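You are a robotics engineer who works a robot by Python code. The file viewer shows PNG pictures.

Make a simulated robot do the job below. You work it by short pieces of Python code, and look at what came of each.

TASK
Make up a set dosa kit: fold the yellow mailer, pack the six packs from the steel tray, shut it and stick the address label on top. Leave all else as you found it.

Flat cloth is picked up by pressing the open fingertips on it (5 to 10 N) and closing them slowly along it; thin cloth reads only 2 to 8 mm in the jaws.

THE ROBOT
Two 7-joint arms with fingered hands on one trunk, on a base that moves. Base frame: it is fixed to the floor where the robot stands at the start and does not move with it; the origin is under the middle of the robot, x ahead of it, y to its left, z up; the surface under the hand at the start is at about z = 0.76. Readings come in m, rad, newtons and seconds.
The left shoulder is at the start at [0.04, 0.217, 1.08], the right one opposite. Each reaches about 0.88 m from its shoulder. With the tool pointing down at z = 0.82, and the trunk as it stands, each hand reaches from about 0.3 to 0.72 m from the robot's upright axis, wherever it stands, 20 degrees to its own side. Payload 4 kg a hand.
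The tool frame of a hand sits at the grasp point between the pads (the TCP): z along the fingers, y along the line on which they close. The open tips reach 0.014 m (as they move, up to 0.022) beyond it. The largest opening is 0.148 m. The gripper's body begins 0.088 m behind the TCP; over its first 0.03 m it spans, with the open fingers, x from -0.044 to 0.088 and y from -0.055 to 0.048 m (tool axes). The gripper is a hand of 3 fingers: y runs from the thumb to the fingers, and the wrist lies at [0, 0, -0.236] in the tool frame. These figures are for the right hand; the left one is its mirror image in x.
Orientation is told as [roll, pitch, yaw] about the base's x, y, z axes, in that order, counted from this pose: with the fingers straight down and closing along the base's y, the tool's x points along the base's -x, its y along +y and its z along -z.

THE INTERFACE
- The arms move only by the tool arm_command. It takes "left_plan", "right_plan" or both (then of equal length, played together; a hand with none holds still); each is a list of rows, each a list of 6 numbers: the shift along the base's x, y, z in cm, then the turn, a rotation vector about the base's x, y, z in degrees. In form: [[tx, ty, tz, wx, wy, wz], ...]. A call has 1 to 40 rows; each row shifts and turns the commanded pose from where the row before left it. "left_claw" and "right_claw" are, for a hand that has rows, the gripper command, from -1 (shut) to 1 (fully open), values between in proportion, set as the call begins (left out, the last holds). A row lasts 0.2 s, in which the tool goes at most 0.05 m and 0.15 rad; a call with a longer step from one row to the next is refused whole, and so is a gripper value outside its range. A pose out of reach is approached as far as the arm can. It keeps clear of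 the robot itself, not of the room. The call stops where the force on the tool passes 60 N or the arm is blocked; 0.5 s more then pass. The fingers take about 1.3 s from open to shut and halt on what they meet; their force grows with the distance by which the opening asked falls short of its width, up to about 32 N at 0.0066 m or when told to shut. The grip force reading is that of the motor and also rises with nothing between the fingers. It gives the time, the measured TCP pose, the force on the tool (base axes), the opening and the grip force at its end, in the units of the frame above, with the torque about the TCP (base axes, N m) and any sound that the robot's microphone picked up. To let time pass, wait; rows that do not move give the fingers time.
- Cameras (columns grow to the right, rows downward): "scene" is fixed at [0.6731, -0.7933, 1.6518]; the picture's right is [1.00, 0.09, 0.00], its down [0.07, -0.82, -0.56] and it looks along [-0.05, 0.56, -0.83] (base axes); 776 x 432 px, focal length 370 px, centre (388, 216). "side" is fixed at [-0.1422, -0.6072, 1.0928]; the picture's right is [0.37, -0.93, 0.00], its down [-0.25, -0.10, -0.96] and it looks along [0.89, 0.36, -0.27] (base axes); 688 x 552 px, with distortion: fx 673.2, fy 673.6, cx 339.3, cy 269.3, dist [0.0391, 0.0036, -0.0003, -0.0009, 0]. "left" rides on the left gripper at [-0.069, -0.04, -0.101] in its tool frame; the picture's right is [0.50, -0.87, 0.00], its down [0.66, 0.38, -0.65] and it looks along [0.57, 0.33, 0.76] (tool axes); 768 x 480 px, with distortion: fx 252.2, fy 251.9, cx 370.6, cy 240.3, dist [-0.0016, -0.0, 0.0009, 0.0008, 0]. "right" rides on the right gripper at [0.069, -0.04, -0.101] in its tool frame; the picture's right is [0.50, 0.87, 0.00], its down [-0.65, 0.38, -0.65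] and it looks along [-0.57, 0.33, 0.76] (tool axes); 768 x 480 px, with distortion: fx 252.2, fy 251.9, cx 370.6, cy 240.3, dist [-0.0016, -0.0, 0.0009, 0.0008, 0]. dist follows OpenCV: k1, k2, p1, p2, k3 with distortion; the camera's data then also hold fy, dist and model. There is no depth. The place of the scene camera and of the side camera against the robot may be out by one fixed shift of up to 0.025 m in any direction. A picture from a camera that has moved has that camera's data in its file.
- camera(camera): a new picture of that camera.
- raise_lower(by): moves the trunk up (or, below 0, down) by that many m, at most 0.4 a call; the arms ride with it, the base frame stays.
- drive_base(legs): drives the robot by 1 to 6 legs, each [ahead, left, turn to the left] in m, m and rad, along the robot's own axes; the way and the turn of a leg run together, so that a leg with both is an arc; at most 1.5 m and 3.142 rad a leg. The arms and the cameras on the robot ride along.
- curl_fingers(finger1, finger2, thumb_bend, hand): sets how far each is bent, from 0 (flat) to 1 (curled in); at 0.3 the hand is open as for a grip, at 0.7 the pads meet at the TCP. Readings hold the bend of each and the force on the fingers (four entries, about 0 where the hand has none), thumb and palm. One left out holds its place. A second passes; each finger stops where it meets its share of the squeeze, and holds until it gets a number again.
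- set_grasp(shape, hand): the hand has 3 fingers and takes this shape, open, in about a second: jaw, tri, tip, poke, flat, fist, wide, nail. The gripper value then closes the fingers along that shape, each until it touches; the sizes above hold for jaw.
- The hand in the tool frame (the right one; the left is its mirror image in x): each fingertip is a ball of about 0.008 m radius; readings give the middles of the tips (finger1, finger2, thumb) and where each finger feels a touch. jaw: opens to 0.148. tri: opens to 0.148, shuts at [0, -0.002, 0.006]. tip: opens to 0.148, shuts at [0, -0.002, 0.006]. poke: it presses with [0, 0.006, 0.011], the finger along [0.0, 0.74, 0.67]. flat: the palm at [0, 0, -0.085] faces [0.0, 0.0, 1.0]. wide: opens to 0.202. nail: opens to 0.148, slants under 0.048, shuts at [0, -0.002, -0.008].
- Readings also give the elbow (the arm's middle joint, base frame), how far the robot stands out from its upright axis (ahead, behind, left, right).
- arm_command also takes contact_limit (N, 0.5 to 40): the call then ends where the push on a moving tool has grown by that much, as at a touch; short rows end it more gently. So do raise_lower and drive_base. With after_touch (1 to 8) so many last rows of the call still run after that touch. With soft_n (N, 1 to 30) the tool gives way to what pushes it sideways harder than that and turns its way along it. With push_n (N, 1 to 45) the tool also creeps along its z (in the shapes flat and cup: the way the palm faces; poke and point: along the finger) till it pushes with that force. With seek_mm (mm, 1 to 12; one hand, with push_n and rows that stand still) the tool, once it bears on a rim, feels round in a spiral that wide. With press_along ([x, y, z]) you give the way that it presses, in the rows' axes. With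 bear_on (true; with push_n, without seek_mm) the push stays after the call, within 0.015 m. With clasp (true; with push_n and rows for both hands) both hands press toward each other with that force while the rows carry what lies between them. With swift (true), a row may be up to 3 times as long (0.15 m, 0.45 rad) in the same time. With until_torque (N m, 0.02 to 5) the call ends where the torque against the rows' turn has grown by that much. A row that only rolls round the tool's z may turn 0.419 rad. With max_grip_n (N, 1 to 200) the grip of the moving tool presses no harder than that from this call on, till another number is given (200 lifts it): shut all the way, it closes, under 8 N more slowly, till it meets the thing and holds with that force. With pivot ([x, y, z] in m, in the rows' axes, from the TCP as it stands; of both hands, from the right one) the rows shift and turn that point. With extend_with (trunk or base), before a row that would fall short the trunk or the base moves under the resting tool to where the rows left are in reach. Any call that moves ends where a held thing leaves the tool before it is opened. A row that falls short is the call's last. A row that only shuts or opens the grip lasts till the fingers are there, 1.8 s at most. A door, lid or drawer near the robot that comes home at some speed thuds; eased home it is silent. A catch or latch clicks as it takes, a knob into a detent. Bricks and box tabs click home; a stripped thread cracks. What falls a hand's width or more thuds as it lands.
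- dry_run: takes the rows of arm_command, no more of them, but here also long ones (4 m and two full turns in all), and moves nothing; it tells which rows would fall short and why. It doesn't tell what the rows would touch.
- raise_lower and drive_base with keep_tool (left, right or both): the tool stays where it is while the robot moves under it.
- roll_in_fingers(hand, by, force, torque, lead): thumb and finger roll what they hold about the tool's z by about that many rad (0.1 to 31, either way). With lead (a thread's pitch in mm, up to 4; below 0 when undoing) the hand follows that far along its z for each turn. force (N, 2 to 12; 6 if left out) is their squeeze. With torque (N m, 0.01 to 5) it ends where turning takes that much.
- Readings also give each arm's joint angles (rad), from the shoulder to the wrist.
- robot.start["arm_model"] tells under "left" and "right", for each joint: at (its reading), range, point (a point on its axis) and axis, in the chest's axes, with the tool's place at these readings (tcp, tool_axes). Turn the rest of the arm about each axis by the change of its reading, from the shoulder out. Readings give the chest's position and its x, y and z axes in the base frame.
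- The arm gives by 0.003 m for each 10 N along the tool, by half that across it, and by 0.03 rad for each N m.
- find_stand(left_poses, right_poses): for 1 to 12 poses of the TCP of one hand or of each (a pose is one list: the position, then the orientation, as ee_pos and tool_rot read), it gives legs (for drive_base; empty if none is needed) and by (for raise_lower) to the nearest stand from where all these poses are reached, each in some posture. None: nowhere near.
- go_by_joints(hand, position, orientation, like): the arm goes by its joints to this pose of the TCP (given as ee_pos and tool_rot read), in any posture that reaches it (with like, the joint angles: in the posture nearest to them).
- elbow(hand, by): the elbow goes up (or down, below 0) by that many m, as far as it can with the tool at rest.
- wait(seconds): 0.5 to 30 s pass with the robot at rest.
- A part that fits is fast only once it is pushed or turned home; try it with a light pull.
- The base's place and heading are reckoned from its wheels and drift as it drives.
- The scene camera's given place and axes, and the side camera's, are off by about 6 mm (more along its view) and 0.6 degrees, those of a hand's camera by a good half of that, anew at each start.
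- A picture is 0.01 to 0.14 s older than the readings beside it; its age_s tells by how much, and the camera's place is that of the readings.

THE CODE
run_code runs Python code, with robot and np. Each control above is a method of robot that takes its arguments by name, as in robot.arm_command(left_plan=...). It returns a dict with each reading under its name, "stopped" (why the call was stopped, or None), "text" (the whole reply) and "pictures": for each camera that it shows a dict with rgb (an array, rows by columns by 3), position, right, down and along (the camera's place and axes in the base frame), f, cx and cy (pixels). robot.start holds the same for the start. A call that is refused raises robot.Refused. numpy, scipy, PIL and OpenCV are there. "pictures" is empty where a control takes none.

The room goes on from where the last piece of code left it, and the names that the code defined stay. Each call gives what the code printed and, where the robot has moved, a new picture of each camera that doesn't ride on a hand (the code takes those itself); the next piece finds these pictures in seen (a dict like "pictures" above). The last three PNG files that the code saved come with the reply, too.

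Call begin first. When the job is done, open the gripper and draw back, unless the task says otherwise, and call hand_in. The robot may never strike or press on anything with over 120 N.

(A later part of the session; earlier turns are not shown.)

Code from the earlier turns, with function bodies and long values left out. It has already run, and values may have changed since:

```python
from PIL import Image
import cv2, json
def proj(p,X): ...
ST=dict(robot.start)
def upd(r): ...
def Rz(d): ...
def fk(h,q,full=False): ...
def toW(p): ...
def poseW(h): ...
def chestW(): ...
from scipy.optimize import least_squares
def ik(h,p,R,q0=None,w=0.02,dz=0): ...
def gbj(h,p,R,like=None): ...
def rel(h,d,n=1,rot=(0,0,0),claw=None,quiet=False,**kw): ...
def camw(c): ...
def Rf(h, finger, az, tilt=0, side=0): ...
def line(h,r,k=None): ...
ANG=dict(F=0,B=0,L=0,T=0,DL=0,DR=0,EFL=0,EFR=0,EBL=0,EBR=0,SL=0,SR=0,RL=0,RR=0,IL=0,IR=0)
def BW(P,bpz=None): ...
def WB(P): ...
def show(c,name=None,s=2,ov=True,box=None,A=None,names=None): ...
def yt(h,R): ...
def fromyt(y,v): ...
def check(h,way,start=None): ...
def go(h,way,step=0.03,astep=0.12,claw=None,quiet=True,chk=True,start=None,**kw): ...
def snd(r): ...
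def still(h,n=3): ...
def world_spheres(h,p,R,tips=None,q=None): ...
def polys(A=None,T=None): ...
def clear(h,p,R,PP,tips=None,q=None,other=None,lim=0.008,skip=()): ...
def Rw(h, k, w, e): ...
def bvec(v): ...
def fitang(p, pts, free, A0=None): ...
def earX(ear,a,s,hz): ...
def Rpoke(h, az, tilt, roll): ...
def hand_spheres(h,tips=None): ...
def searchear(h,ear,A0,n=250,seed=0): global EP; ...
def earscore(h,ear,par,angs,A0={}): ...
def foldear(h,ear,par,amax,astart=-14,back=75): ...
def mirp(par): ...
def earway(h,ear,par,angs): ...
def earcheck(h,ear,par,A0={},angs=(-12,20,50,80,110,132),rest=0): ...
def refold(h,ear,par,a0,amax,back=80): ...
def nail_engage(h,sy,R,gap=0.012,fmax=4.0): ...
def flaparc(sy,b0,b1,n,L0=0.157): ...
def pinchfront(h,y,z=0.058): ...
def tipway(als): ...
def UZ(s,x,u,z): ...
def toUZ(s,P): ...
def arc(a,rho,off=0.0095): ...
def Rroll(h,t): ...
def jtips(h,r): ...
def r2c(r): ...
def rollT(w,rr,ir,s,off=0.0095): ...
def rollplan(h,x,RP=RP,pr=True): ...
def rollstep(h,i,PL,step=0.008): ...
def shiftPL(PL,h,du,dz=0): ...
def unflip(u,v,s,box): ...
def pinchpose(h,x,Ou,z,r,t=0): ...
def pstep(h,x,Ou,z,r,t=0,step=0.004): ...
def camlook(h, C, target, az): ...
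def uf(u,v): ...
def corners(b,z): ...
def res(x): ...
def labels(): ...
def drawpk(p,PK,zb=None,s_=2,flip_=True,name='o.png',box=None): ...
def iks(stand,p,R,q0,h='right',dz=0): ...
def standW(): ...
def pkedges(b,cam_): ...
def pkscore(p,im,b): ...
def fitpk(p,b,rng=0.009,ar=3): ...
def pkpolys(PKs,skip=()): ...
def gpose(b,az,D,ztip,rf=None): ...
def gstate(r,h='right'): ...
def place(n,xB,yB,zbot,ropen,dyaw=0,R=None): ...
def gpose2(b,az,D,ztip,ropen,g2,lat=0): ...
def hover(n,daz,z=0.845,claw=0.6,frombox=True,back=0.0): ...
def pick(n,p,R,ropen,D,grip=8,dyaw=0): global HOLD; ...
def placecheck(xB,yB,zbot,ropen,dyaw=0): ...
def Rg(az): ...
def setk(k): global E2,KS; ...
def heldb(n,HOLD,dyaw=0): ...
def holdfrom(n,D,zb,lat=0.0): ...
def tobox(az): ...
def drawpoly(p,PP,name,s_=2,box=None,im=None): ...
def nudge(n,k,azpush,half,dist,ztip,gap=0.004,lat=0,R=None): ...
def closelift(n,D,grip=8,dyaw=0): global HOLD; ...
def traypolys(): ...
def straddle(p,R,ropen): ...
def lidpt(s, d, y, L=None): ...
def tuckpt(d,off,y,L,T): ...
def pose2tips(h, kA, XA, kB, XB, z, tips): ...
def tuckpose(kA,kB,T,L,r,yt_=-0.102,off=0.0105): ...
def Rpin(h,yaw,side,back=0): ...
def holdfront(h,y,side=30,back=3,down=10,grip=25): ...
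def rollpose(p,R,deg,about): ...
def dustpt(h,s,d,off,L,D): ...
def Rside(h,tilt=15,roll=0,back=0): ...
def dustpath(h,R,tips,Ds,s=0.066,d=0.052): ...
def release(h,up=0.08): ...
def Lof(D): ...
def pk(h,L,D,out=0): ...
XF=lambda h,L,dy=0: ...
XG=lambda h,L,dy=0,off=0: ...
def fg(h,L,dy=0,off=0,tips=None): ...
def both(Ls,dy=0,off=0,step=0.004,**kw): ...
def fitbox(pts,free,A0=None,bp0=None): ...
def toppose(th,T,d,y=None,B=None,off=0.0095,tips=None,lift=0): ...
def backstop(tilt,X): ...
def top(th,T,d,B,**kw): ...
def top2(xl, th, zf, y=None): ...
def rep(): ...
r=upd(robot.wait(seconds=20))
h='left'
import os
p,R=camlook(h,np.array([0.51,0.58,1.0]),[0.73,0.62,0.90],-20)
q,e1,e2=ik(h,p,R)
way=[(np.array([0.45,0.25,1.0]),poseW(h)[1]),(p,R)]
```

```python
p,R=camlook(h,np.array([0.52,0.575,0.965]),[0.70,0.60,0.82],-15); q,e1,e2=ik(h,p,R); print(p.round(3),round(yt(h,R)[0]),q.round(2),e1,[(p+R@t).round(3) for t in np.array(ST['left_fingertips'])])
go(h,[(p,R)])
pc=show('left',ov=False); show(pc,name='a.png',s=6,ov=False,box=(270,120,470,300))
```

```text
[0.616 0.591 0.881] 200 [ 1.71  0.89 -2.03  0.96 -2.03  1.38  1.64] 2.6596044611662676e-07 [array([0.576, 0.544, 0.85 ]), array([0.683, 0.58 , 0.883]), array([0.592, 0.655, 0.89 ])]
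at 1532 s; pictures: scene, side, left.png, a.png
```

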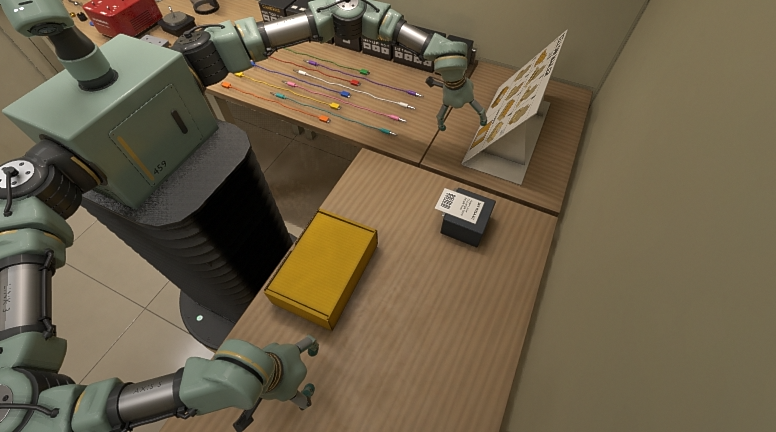

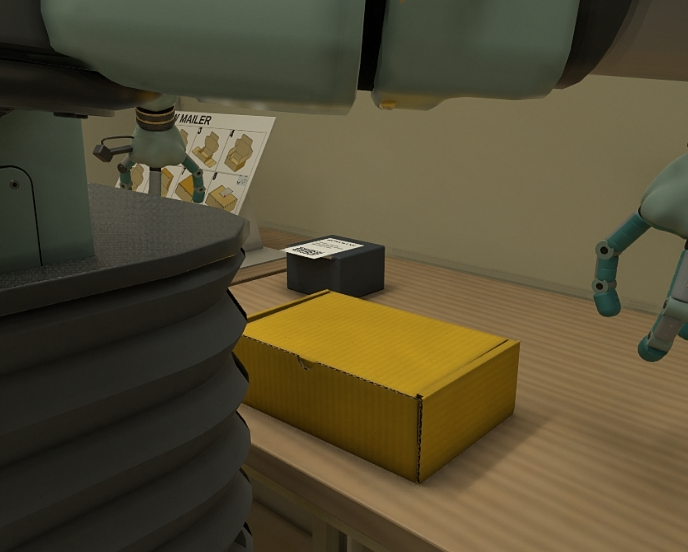

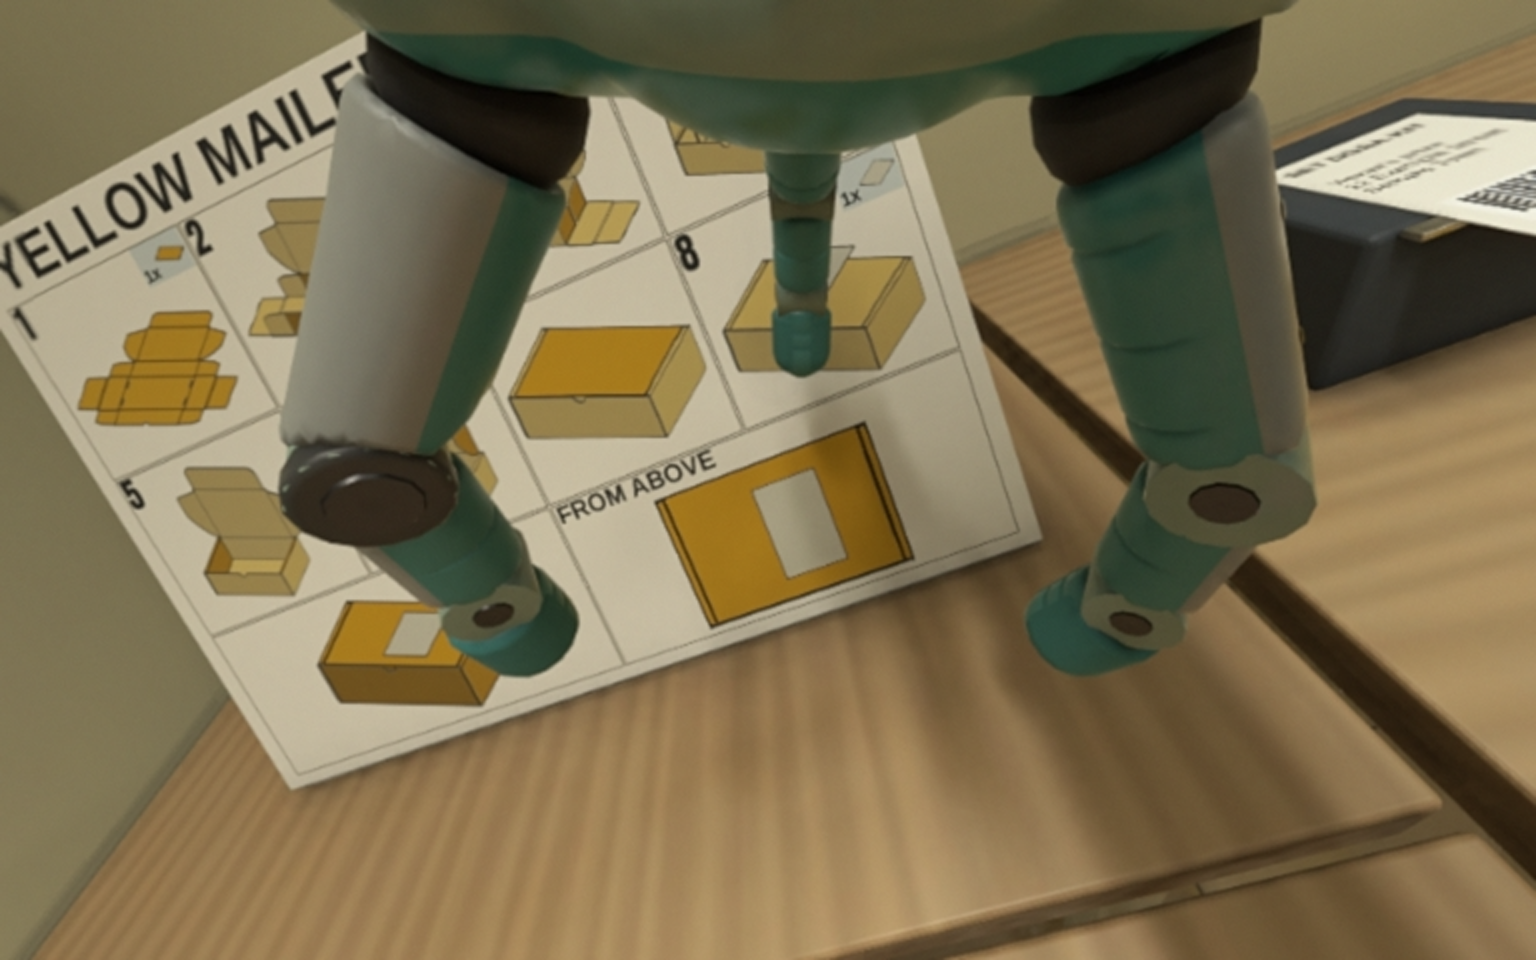

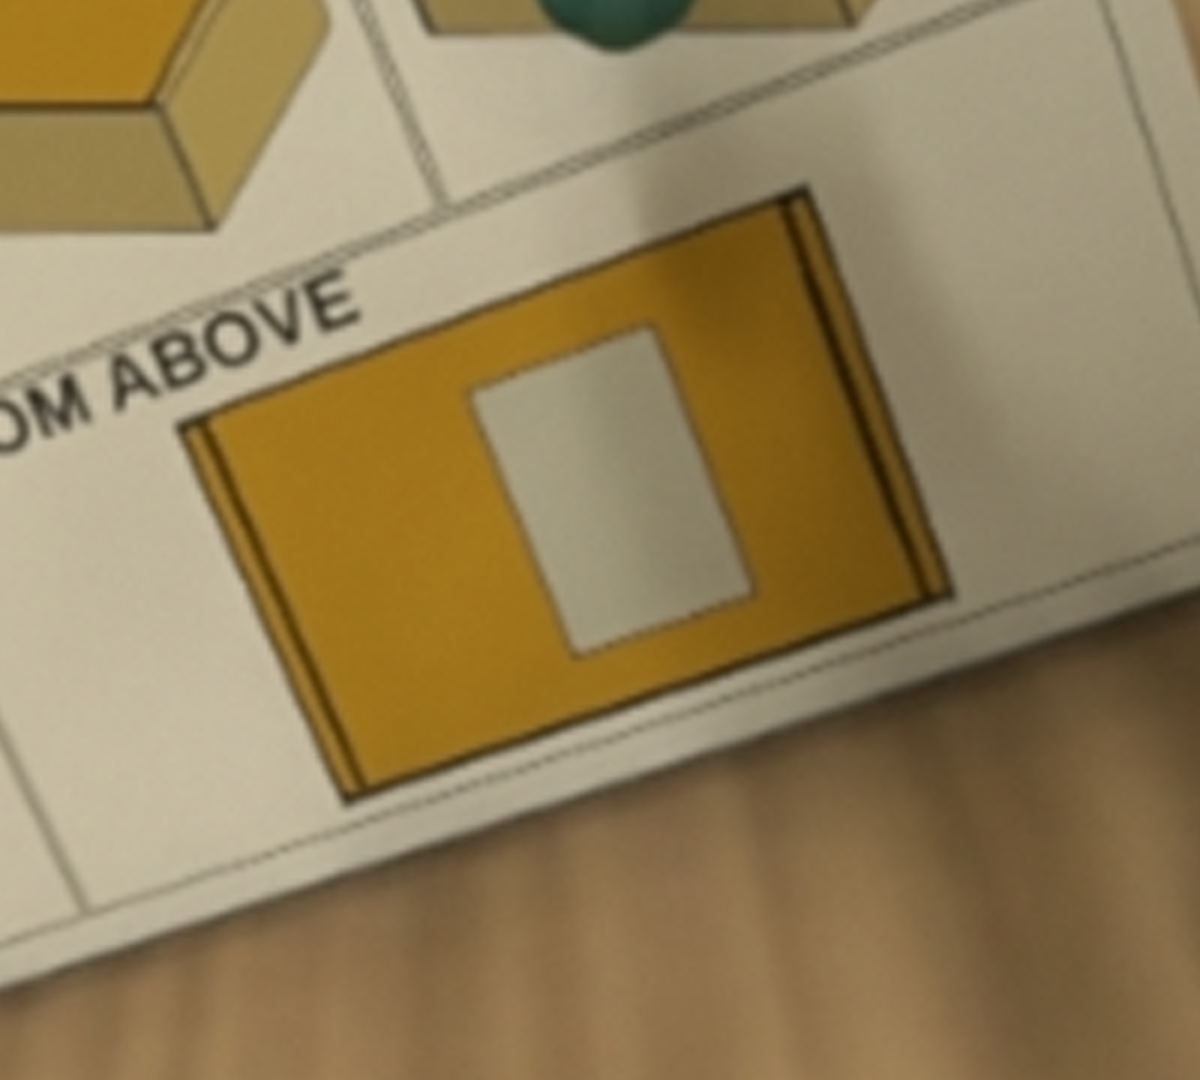

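```python
Hm=cv2.getPerspectiveTransform(np.float32([(180,428),(806,188),(953,595),(345,802)]),np.float32([(0.086,0.129),(0.086,-0.129),(-0.086,-0.129),(-0.086,0.129)]))
Lc=cv2.perspectiveTransform(np.float32([[(468,393),(651,323),(756,592),(577,658)]]),Hm)[0]; print(Lc.round(4),Lc.mean(0))
p,R=poseW(h); go(h,[(p+[-0.06,-0.03,0.08],R)])
views={}
for nm,C,az in [('a',[0.585,0.30,0.965],0),('b',[0.66,0.47,0.99],-75),('c',[0.56,0.36,0.90],-20)]:
    p,R=camlook(h,np.array(C),[0.70,0.30,0.83] if nm!='c' else [0.70,0.30,0.87],az); q,e1,e2=ik(h,p,R); print(nm,p.round(3),round(yt(h,R)[0]),q.round(2),round(e1,4),[(p+R@t).round(3).tolist() for t in np.array(ST['left_fingertips'])],clear(h,p,R,{},None,q,lim=0.03))
```

```text
[[ 0.0581  0.0174]
 [ 0.0585 -0.0579]
 [-0.0582 -0.0585]
 [-0.0597  0.017 ]] [-0.0003 -0.0205]
a [0.664 0.3   0.863] 210 [ 1.61  0.45 -1.87  0.79 -1.85  1.68  1.89] 0.0 [[0.631, 0.24, 0.857], [0.731, 0.3, 0.856], [0.629, 0.359, 0.857]] f1tip/block 13, f1dist/block 18, f0tip/block 25, f2tip/block 25, f2dist/block 29, f0dist/block 29
b [0.681 0.382 0.899] 135 [ 1.59  0.36 -1.87  0.19 -1.75  1.85 -0.  ] 0.0012 [[0.615, 0.398, 0.89], [0.698, 0.316, 0.9], [0.729, 0.429, 0.886]] 
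c [0.675 0.31  0.869] 190 [ 1.49  0.91 -1.71  1.44 -1.79  0.81  2.05] 0.0 [[0.631, 0.261, 0.851], [0.729, 0.293, 0.905], [0.674, 0.37, 0.836]] f2tip/block 2, f2dist/block 5, f2mid/block 19, f0tip/block 21, f0dist/block 25
at 1534 s; pictures: scene, side
```

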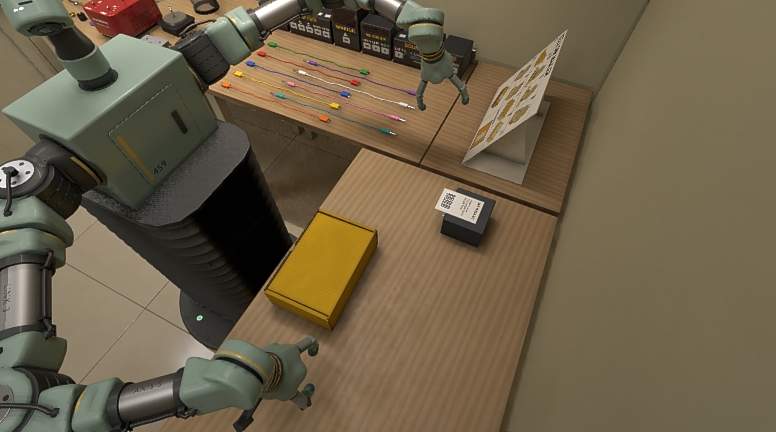

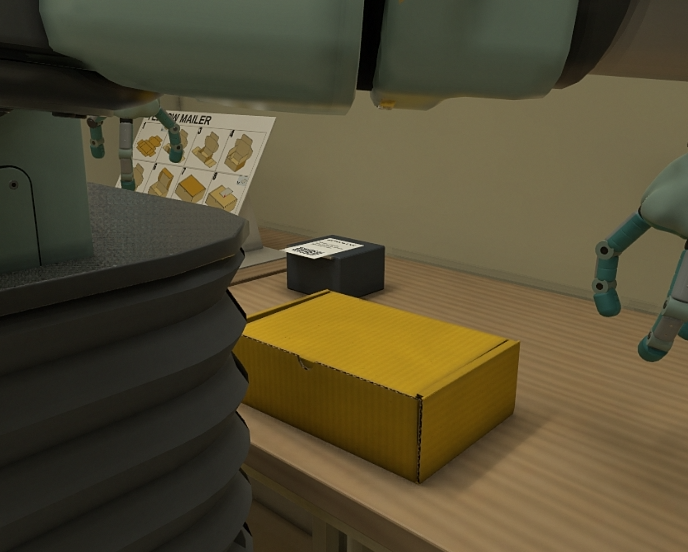

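```python
LABT=np.array([0.0,-0.0205])
for nm,C,T,az in [('b',[0.635,0.45,1.0],[0.70,0.30,0.83],-70),('a',[0.575,0.30,0.99],[0.70,0.30,0.83],-10),('c',[0.58,0.19,0.99],[0.70,0.30,0.85],-10)]:
    p,R=camlook(h,np.array(C),T,az); q,e1,e2=ik(h,p,R); c=clear(h,p,R,{},None,q,lim=0.025); print(nm,p.round(3),round(yt(h,R)[0]),round(e1,4),c)
    if e1<0.002 and not c:
        go(h,[(p,R)]); views[nm]=show('left',name=nm+'.png',ov=False)
```

```text
b [0.669 0.372 0.903] 141 0.0 
a [0.65  0.301 0.885] 202 0.0 
c [0.647 0.258 0.903] 215 0.0
at 1543 s; pictures: scene, side, b.png, a.png, c.png
```

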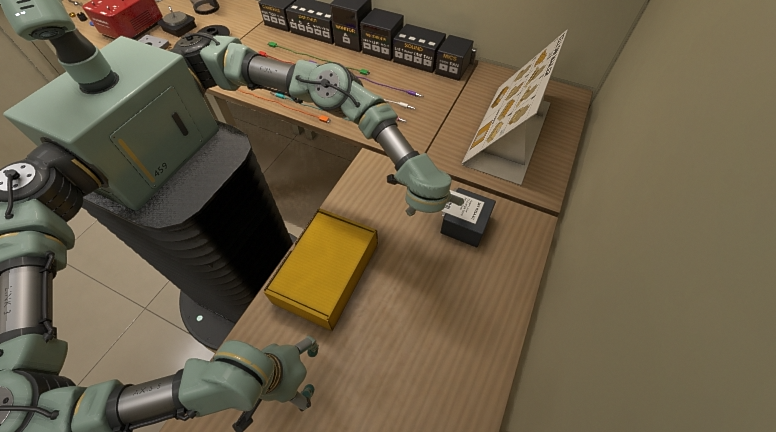

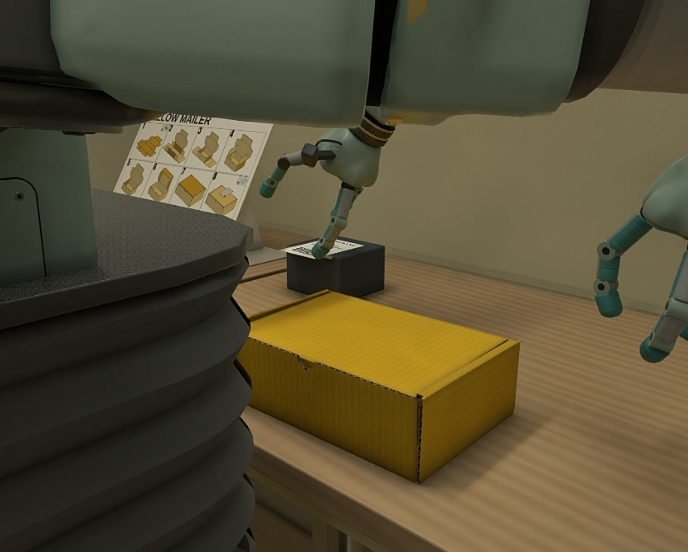

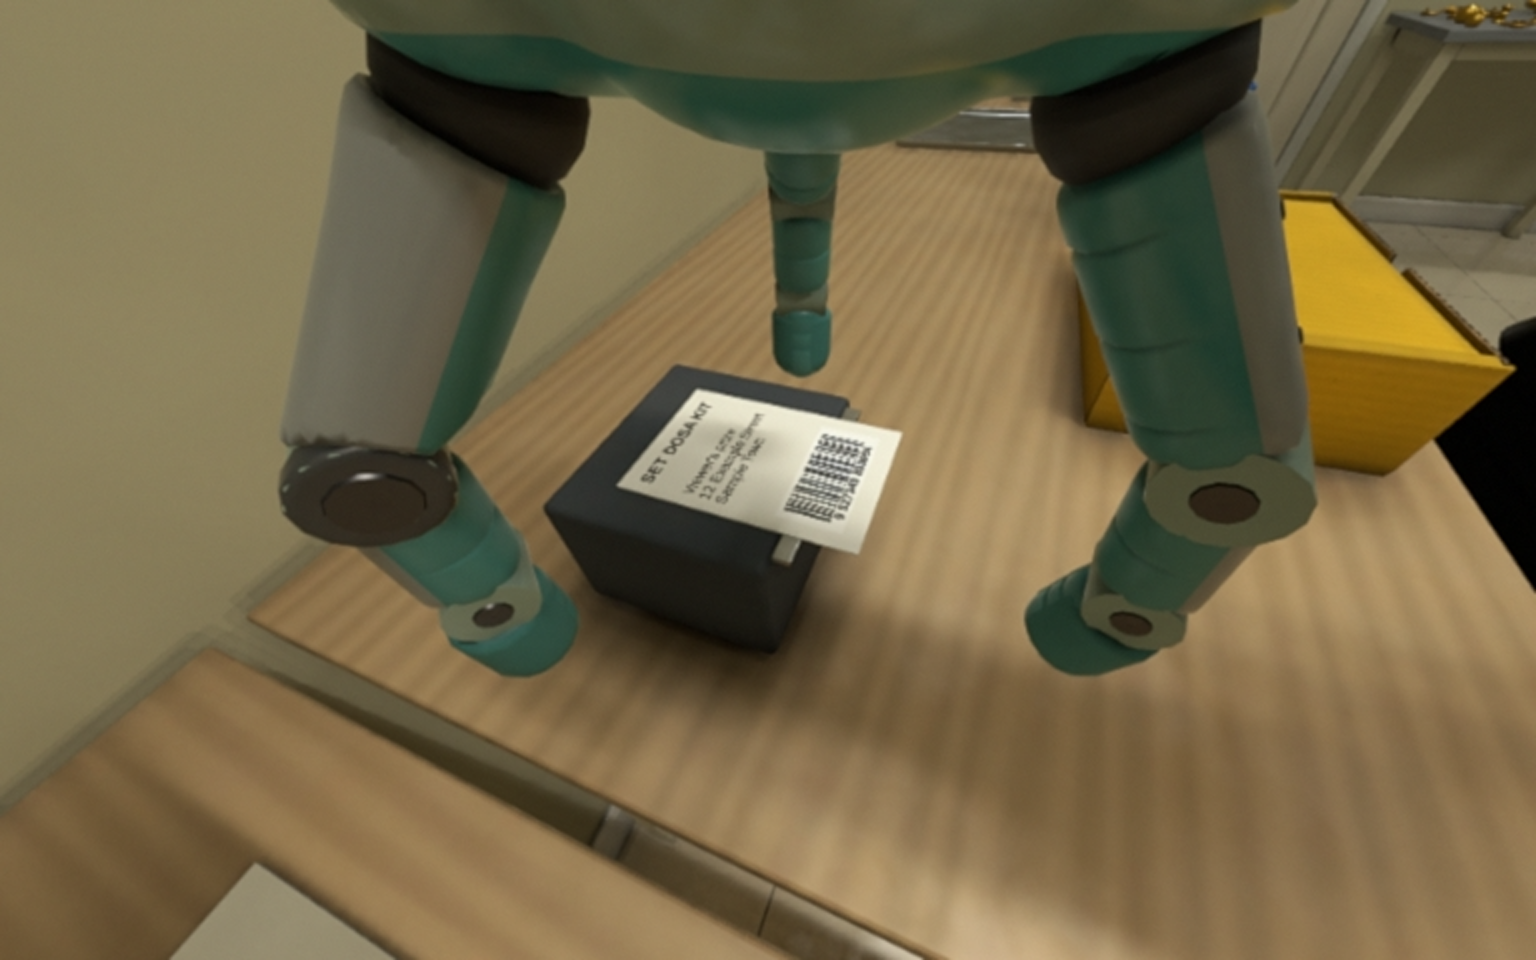

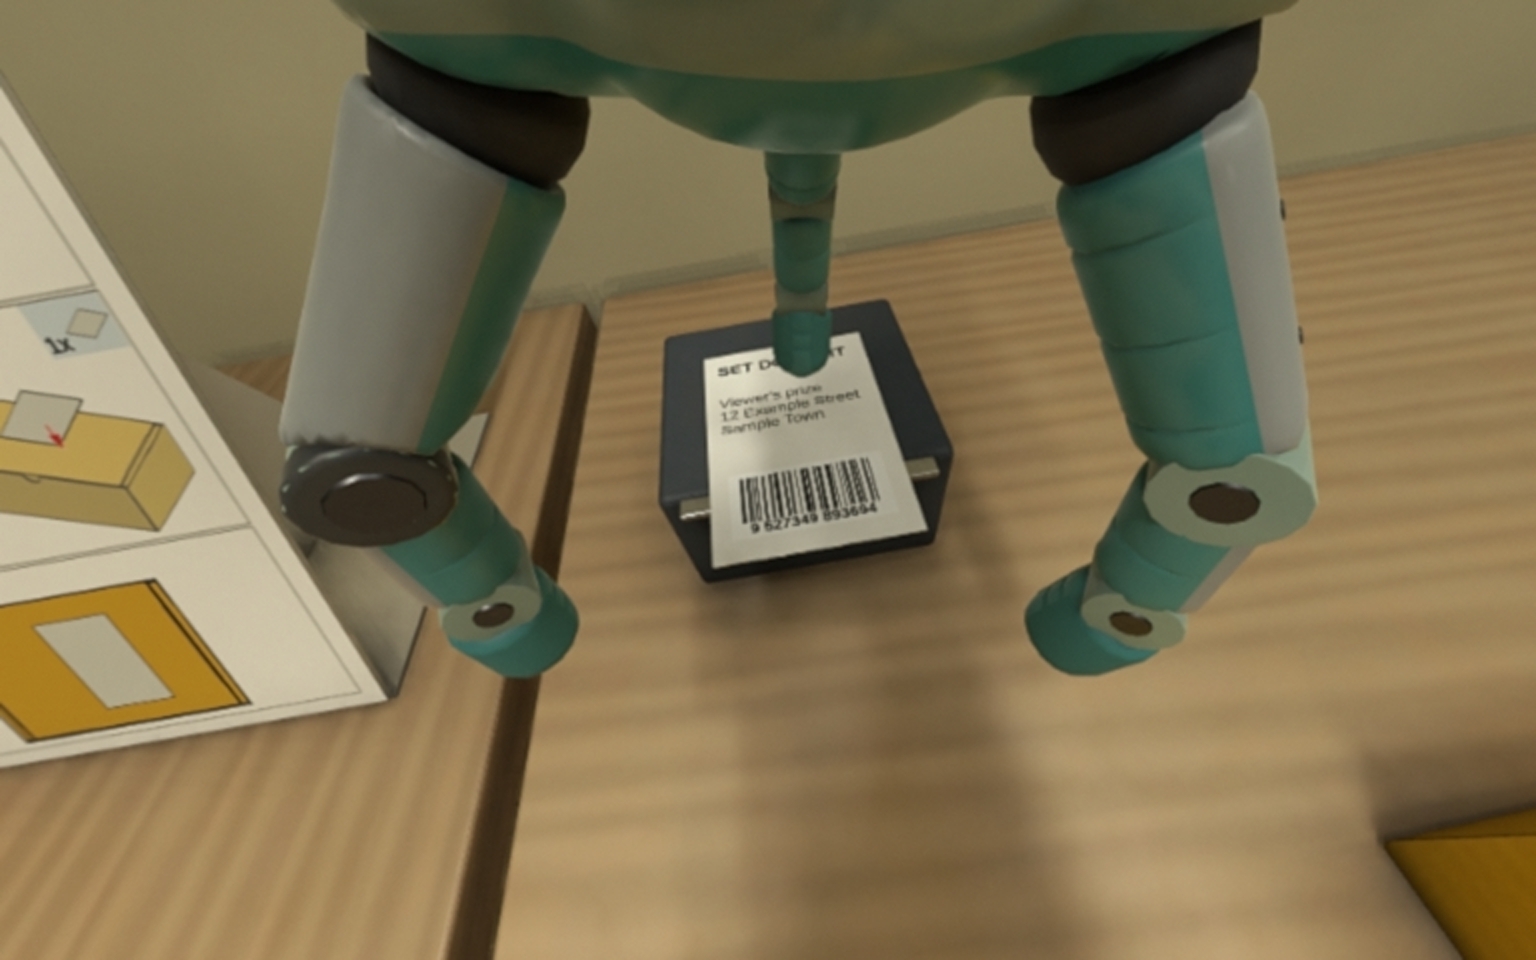

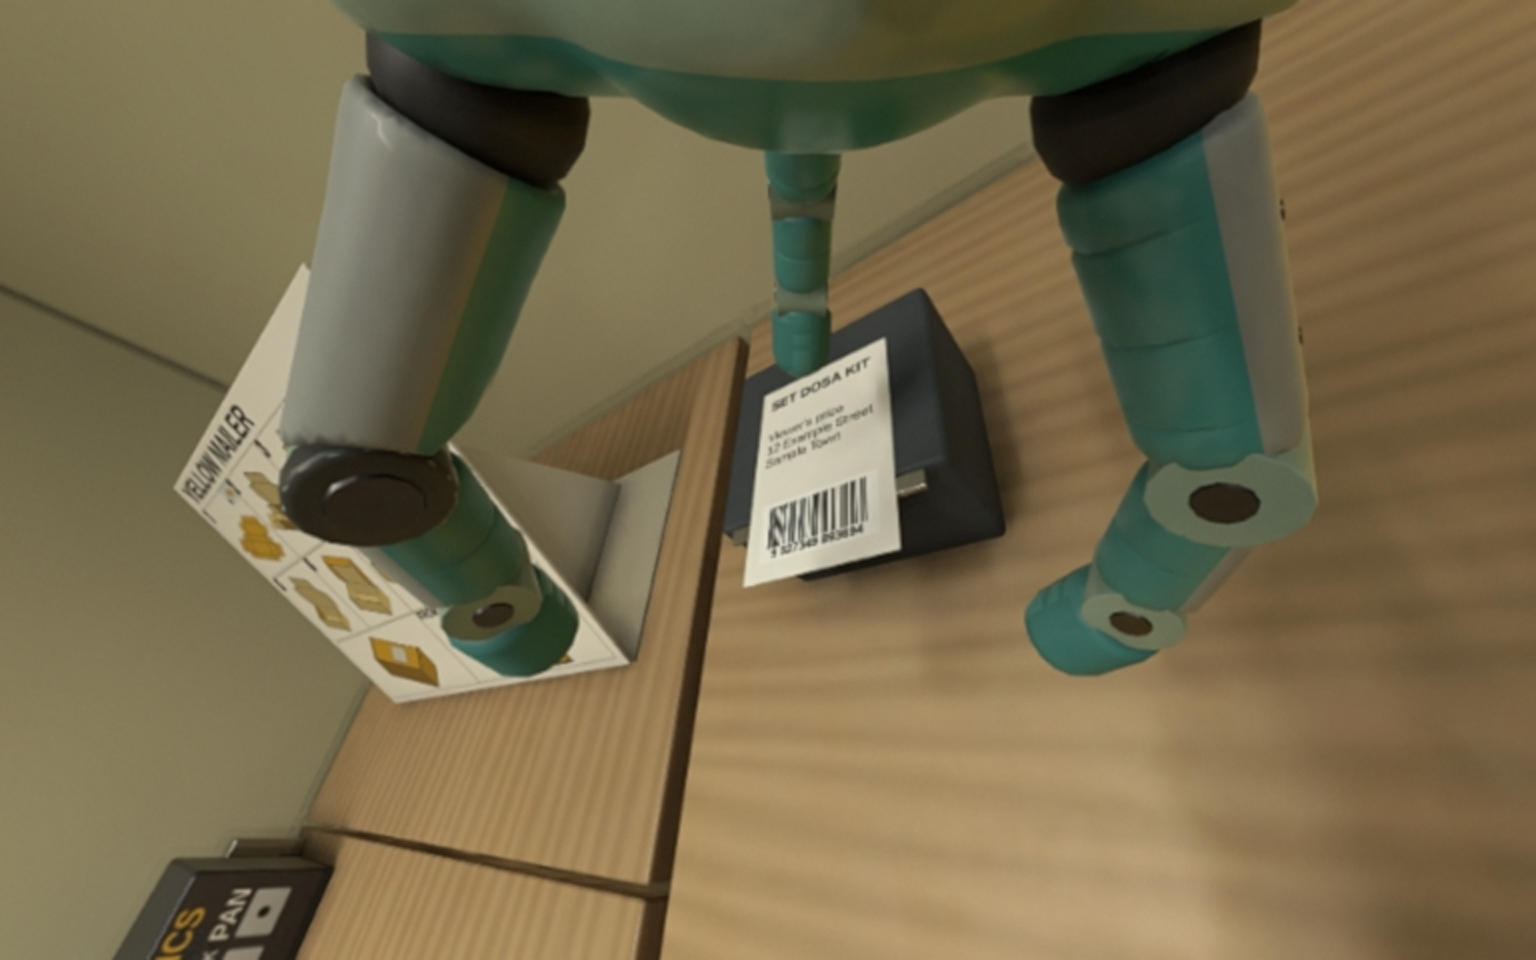

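```python
def tri3(obs):
    f=lambda X: np.concatenate([proj(views[k],np.array([X]))[0]-uf(*uv) for k,uv in obs.items()])
    s=least_squares(f,[0.7,0.3,0.83]); return s.x,s.fun.round(1)
PT={'nearL':{'b':(857,553),'a':(713,568),'c':(744,586)},'nearR':{'b':(902,432),'a':(927,529),'c':(901,549)},
'farL':{'b':(617,486),'a':(703,359),'c':(765,396)},'farR':{'b':(696,390),'a':(859,333),'c':(886,338)},
'barL':{'b':(791,561),'a':(681,515)},'barR':{'a':(938,470),'c':(926,486),'b':(860,410)},
'blkFarR':{'b':(677,364),'a':(888,299),'c':(921,288)},'blkFarL':{'b':(545,508),'a':(665,337)},'blkNearLbot':{'b':(774,654),'a':(706,582)},'blkNearRbot':{'a':(935,545),'c':(1005,533)}}
LP={}
for k,o in PT.items():
    X,e=tri3(o); LP[k]=X; print(k,X.round(4),e)
print(np.linalg.norm(LP['nearL']-LP['nearR']),np.linalg.norm(LP['nearL']-LP['farL']),np.linalg.norm(LP['nearR']-LP['farR']))
d=(LP['farL']+LP['farR']-LP['nearL']-LP['nearR'])/2; print(np.degrees(np.arctan2(d[1],d[0])),d)
```

```text
nearL [0.6609 0.336  0.8346] [-0.3  0.   0.3 -0.3 -0.2  0.6]
nearR [0.6607 0.2601 0.8344] [ 0.2  0.4  0.  -1.2  0.1  0.9]
farL [0.7745 0.3364 0.8344] [ 0.2  0.5  0.2 -0.8  0.   0.2]
farR [0.7751 0.2599 0.8334] [-0.2  0.5  0.8 -0.6 -0.3  0.5]
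barL [0.6852 0.3474 0.8341] [ 0.7  0.8  0.2 -1. ]
barR [0.6852 0.2484 0.8333] [ 0.2 -1.6  0.2  1.2  0.1  0.6]
blkFarR [0.7993 0.2395 0.8325] [-0.2  0.8  0.9 -0.6 -0.4  0.3]
blkFarL [0.8006 0.3564 0.8317] [ 0.5  0.9  0.2 -1.1]
blkNearLbot [0.6948 0.3562 0.7591] [ 0.6  0.6  0.2 -0.8]
blkNearRbot [0.6922 0.2392 0.7632] [ 0.1  0.5 -0.1 -0.4]
0.07589082561926797 0.11364445524799192 0.11436100020435318
0.06063521901462454 [ 0.114   0.0001 -0.0006]
at 1543 s; pictures: none, as the robot has not moved
```

```python
def Rlab(tilt,yaw=0,up=2,h='left'):
    w=Rz(yaw)@np.array([-np.cos(np.radians(tilt)),0,np.sin(np.radians(tilt))])
    return Rw(h,2,w,[0,0,1] if up==2 else [0,0,-1])
BP=(0.471,-0.004,1.3); ANG.update(B=90,L=91,T=88,DL=90,DR=90)
PPb={k:v for k,v in polys().items() if k in('L','F','B','SL','SR','RL','RR')}
for up in (2,0):
  for tilt in (0,8):
    R=Rlab(tilt,0,up); p=np.array([0.671,0.298,0.834])-R@[0,-0.002,0.006]
    q,e1,e2=ik('left',p,R); print(up,tilt,round(yt('left',R)[0]),q.round(2),round(e1,4),round(e2,3),clear('left',p,R,PPb,jtips('left',0.022),q,lim=0.03,skip=('block',)))
print(standW(),chestW()[0])
# placing pose for different stands: emulate by shifting the target
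for sx,sy in [(0,0),(-0.15,0),(-0.2,-0.1),(-0.25,-0.1),(-0.25,-0.2),(-0.2,-0.2)]:
    R=Rlab(18,BP[2]); p=BW([-0.042,-0.0205,0.11])-R@[0,-0.002,0.006]
    q0=ik('left',np.array([0.671,0.298,0.834]),Rlab(8))[0]
    q,e1,e2=ik('left',p-[sx,sy,0],R,q0); print(sx,sy,q.round(2),round(e1,4),round(e2,3),'wrist rel',(p+R@[0,0,-0.236]-[sx,sy,0]).round(3))
```

```text
2 0 90 [ 0.2   0.15  0.06  1.64 -2.84  0.34 -0.32] 0.0 0.0 f0dist/block -8, f1dist/block -8, f0tip/block -8, f1tip/block -8, f0mid/block -4, f1mid/block -4, forearm/table 3
2 8 90 [ 0.28 -0.07  0.34  1.73 -2.84  0.76 -0.81] 0.0 0.0 f0dist/block -8, f1dist/block -8, f0tip/block -8, f1tip/block -8, f0mid/block -1, f1mid/block -1, f2tip/block 11
0 0 -90 [ 0.48  0.74 -0.88  1.66 -0.67 -0.78  1.95] 0.0 0.0 f2dist/block -8, f2tip/block -8, f2mid/block -4, f0tip/block 4, f1tip/block 4, f0dist/block 5, f1dist/block 5
0 8 -90 [ 0.29 -0.11  0.38  1.74 -2.84  0.8   2.27] 0.0 0.0 f2dist/block -8, f2tip/block -8, f2mid/block 1, f0tip/block 4, f1tip/block 4, f0dist/block 6, f1dist/block 6
[ 0.0157 -0.0016  1.034 ] [ 0.0233 -0.0021  1.13  ]
0 0 [-0.52 -0.38 -0.39  2.18 -2.84  0.25 -0.89] 0.0097 0.441 wrist rel [ 0.199 -0.031  0.944]
-0.15 0 [-0.03 -0.38 -0.19  1.85 -2.84  0.39 -0.81] 0.0093 0.488 wrist rel [ 0.349 -0.031  0.944]
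-0.2 -0.1 [ 0.12 -0.38  0.07  1.86 -2.84  0.62 -0.92] 0.0069 0.376 wrist rel [0.399 0.069 0.944]
-0.25 -0.1 [ 0.26 -0.38  0.13  1.69 -2.84  0.58 -0.92] 0.0065 0.362 wrist rel [0.449 0.069 0.944]
-0.25 -0.2 [ 0.32 -0.38  0.38  1.77 -2.84  0.81 -1.1 ] 0.0048 0.277 wrist rel [0.449 0.169 0.944]
-0.2 -0.2 [ 0.19 -0.38  0.33  1.95 -2.84  0.87 -1.08] 0.0051 0.284 wrist rel [0.399 0.169 0.944]
at 1543 s; pictures: none, as the robot has not moved
```

```python
qs=[0.48,0.74,-0.88,1.66,-0.67,-0.78,-1.19]
for sx,sy in [(0,0),(-0.1,0),(-0.2,-0.05)]:
  for tilt in (0,6):
    R=Rlab(tilt); p=np.array([0.671,0.298,0.834])-R@[0,-0.002,0.006]-[sx,sy,0]
    q,e1,e2=ik('left',p,R,qs); C,rad,nm=world_spheres('left',p,R,jtips('left',0.022),q); zz=C[:,2]-rad-0.76
    print('pick',sx,sy,tilt,q.round(2),round(e1,4),round(e2,3),'low',nm[np.argmin(zz)],zz.min().round(3),'elbow',(fk('left',q,True)[2][3]@chestW()[1].T+chestW()[0]).round(3))
for sx,sy in [(-0.15,0),(-0.2,0),(-0.2,-0.1),(-0.25,-0.1),(-0.25,-0.2),(-0.2,-0.2)]:
    R=Rlab(18,BP[2]); p=BW([-0.042,-0.0205,0.11])-R@[0,-0.002,0.006]
    q,e1,e2=ik('left',p-[sx,sy,0],R,qs); 
    Rr_=Rf('right',1,45,-20); pr_=BW([0.045,-0.02,0.09]); q2,f1,f2=ik('right',pr_-[sx,sy,0],Rr_)
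    print(sx,sy,q.round(2),round(e1,4),round(e2,3),'| right',q2.round(2),round(f1,4))
print(ST['left_joint angles'],{k:ST[k] for k in ST if 'stand' in k or 'out' in k})
```

```text
pick 0 0 0 [ 0.47  0.74 -0.88  1.64 -0.69 -0.77 -1.17] 0.0 0.0 low wrist 0.014 elbow [0.199 0.447 0.885]
pick 0 0 6 [ 0.54  0.79 -0.94  1.71 -0.42 -0.83 -1.32] 0.0 0.0 low palm 0.036 elbow [0.208 0.46  0.904]
pick -0.1 0 0 [ 0.7   0.56 -0.92  1.2  -0.89 -0.55 -1.06] 0.0 0.0 low wrist 0.014 elbow [0.275 0.393 0.897]
pick -0.1 0 6 [ 0.76  0.61 -1.    1.28 -0.52 -0.58 -1.31] 0.0 0.0 low palm 0.036 elbow [0.28  0.408 0.915]
pick -0.2 -0.05 0 [ 1.03  0.16  0.2   0.19 -0.82  0.39 -2.65] 0.0073 0.071 low wrist 0.014 elbow [0.377 0.286 0.972]
pick -0.2 -0.05 6 [ 1.05  0.2  -0.14  0.19 -0.6   0.31 -2.51] 0.0028 0.024 low palm 0.036 elbow [0.38  0.289 0.979]
-0.15 0 [ 0.43 -0.04 -0.91  1.91 -0.15 -1.67 -1.79] 0.0 0.0 | right [ 1.35  0.27 -1.34  1.19 -2.33  1.55  1.76] 0.0
-0.2 0 [ 0.55 -0.03 -0.9   1.75 -0.1  -1.59 -1.76] 0.0 0.0 | right [ 1.41  0.13 -1.38  0.8  -2.18  1.46  1.55] 0.0
-0.2 -0.1 [ 0.57  0.26 -0.9   1.94  0.08 -1.6  -1.7 ] 0.0 0.0 | right [ 1.46 -0.28 -1.44  0.2  -2.03  1.38  1.38] 0.0001
-0.25 -0.1 [ 0.69  0.25 -0.93  1.76  0.09 -1.47 -1.69] 0.0 0.0 | right [ 1.47 -0.26 -1.84  0.19 -1.55  1.08  1.46] 0.0094
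-0.25 -0.2 [ 0.72  0.54 -0.98  1.86  0.19 -1.35 -1.61] 0.0 0.0 | right [ 1.41 -0.38 -1.6   0.2  -1.84  0.87  1.69] 0.0214
-0.2 -0.2 [ 0.62  0.58 -0.94  2.04  0.19 -1.48 -1.59] 0.0 0.0 | right [ 1.44 -0.38 -1.57  0.26 -1.93  1.11  1.67] 0.0089
[1.71, 0.072, -2.253, 0.721, -2.14, 2.079, 2.012] {'stands out': [0.721, 0.276, 0.309, 0.538], "right joints allow a turn about the tool's z of": [2.618, -3.84], "left joints allow a turn about the tool's z of": [5.061, -1.047], 'left hand out of reach, approached as far as the arm can': 'row 2 (row 2: joint 7 at its end (1 is at the shoulder); short by 0.016 m and 0.0 rad)'}
at 1543 s; pictures: none, as the robot has not moved
```

```python
h='left'
go(h,[(np.array([0.52,0.27,1.05]),fromyt(150,np.array([0,-0.5,0])))],claw=r2c(0.024))
Rp=Rlab(5); pe=np.array([0.58,0.28,1.02]); qe=ik(h,pe,Rp,qs)[0]; q0=np.array(ST['left_joint angles']); print(q0,qe.round(2))
c,Cc=chestW()
for t in np.linspace(0,1,9):
    a,B_=fk(h,q0*(1-t)+qe*t); print((Cc@a+c).round(3),(Cc@B_)[:,2].round(2))
```

```text
[ 2.161  0.963 -1.88   2.126 -2.133  1.599  1.724] [ 0.73  1.01 -0.88  2.36  0.26 -1.4  -1.47]
[0.515 0.27  1.053] [ 0.49  0.   -0.87]
[0.491 0.169 1.029] [ 0.37 -0.4  -0.84]
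[0.459 0.085 1.046] [ 0.24 -0.73 -0.64]
[0.445 0.036 1.095] [ 0.19 -0.93 -0.31]
[0.46  0.031 1.149] [ 0.28 -0.96  0.04]
[0.502 0.066 1.178] [ 0.49 -0.82  0.28]
[0.551 0.13  1.164] [ 0.75 -0.58  0.33]
[0.583 0.206 1.105] [ 0.94 -0.28  0.18]
[0.58 0.28 1.02] [ 1.   -0.   -0.09]
at 1548 s; pictures: scene, side
```

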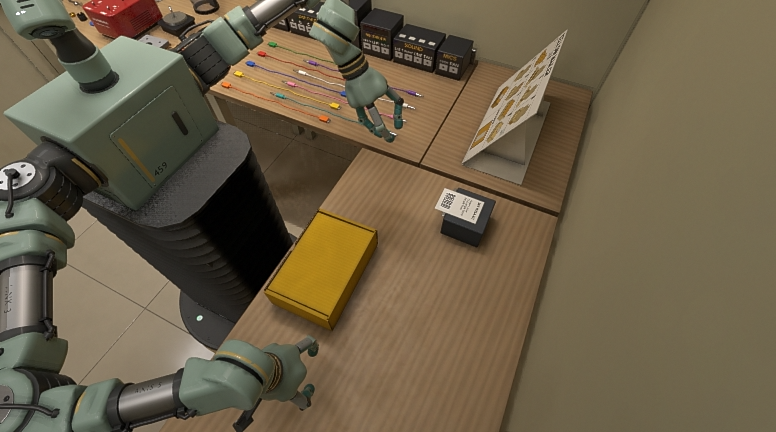

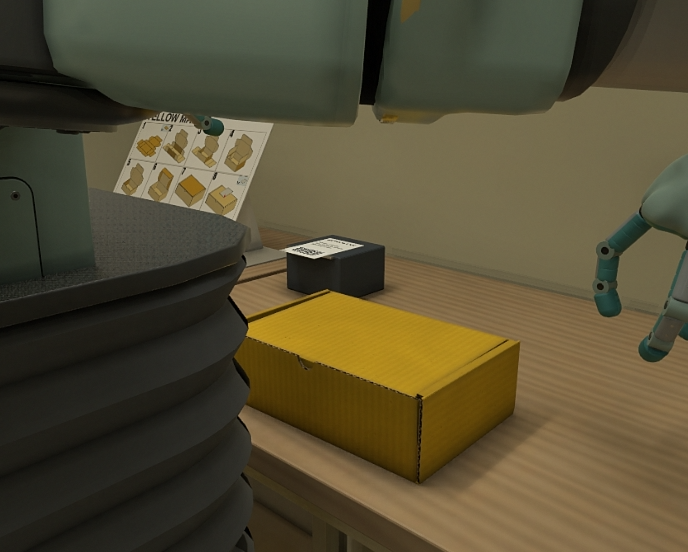

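```python
try:
    gbj(h,pe,Rp,like=qe)
except robot.Refused as e:
    print(e)
    qm=(q0+qe)/2; qm[1]+=0.2; a,B_=fk(h,qm); gbj(h,Cc@a+c,Cc@B_,like=qm); gbj(h,pe,Rp,like=qe)
print(ST['left_joint angles'])
ppre=np.array([0.61,0.298,0.842])-Rp@[0,-0.002,0.006]
print(check(h,[(np.array([0.60,0.298,0.92]),Rp),(ppre,Rp)]))
```

```text
t=1552.9 stopped=None
  left W [0.5794 0.2794 1.0198] rpy [-84.8   0.1  89.8] F [-0.4 -0.6 -0.7] w 0.0327 g 0.0 ff [0.1, 0.0, 0.0, 0.1, 0.1, 0.0]
[1.635, 1.073, -2.046, 2.372, 0.175, -1.557, -0.812]
[1.635, 1.073, -2.046, 2.372, 0.175, -1.557, -0.812]
every row is in reach
at 1553 s; pictures: scene, side
```

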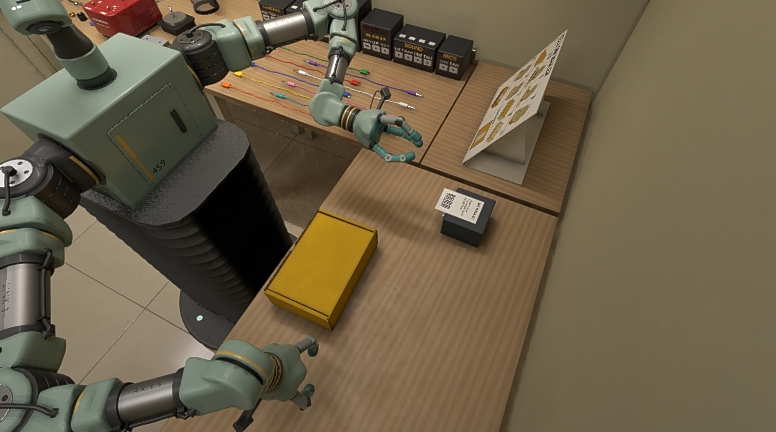

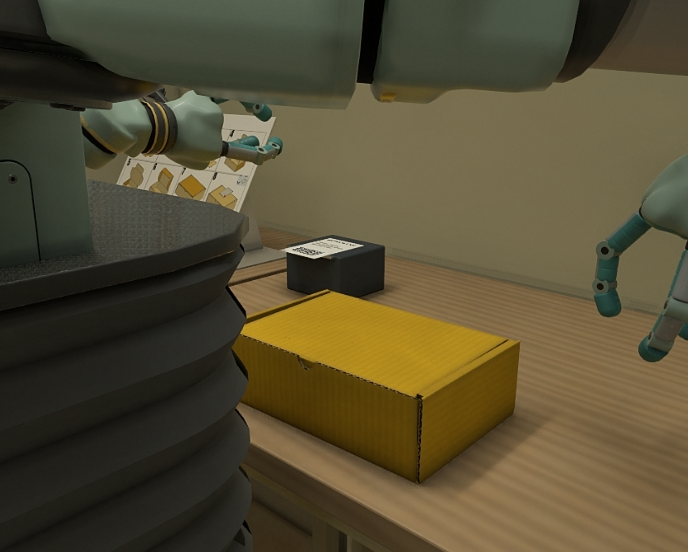

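```python
ppre=np.array([0.625,0.298,0.838])-Rp@[0,-0.005,0.006]
r=go(h,[(np.array([0.60,0.298,0.90]),Rp)],step=0.025); print(ST['left_joint angles'],toW(ST['left_elbow']) if 'toW' in globals() and 'left_elbow' in ST else '')
r=go(h,[(ppre,Rp)],step=0.01,contact_limit=4); r=still(h); line(h,r); print(ST['left_joint angles'])
LAB=np.array([LP[k] for k in('nearL','nearR','farR','farL')])
def showlab(c,name=None,s=2,P=None,box=None):
    p=camw(c); im=cv2.resize(p['rgb'],None,fx=s,fy=s,interpolation=cv2.INTER_CUBIC)
    for Q,col in zip([LAB] if P is None else P,[(255,0,0),(0,0,255)]):
        uv=(proj(p,Q)+.5)*s-.5
        for a,b in zip(uv,np.roll(uv,1,0)): cv2.line(im,tuple(int(round(x*8)) for x in a),tuple(int(round(x*8)) for x in b),col,1,cv2.LINE_AA,3)
    if box is not None: im=im[int(box[1]*s):int(box[3]*s),int(box[0]*s):int(box[2]*s)]
    if c in('left','right'): im=im[::-1,::-1]
    Image.fromarray(np.ascontiguousarray(im)).save(name or c+'.png'); return p
pl=showlab('left'); psd=showlab('side',s=6,box=(220,190,420,320))
```

```text
[1.395, 0.988, -2.142, 2.091, -0.157, -1.501, -0.583] [0.2671 0.5102 1.0783]
tip [[0.6223, 0.3198, 0.8212], [0.6234, 0.2788, 0.8225], [0.6265, 0.2986, 0.8576]] F [0.  0.  0.2] ff [0.0, 0.0, 0.0, 0.0] touch None  []
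[1.236, 0.881, -2.114, 1.868, -0.258, -1.489, -0.469]
at 1558 s; pictures: scene, side, left.png, side.png
```

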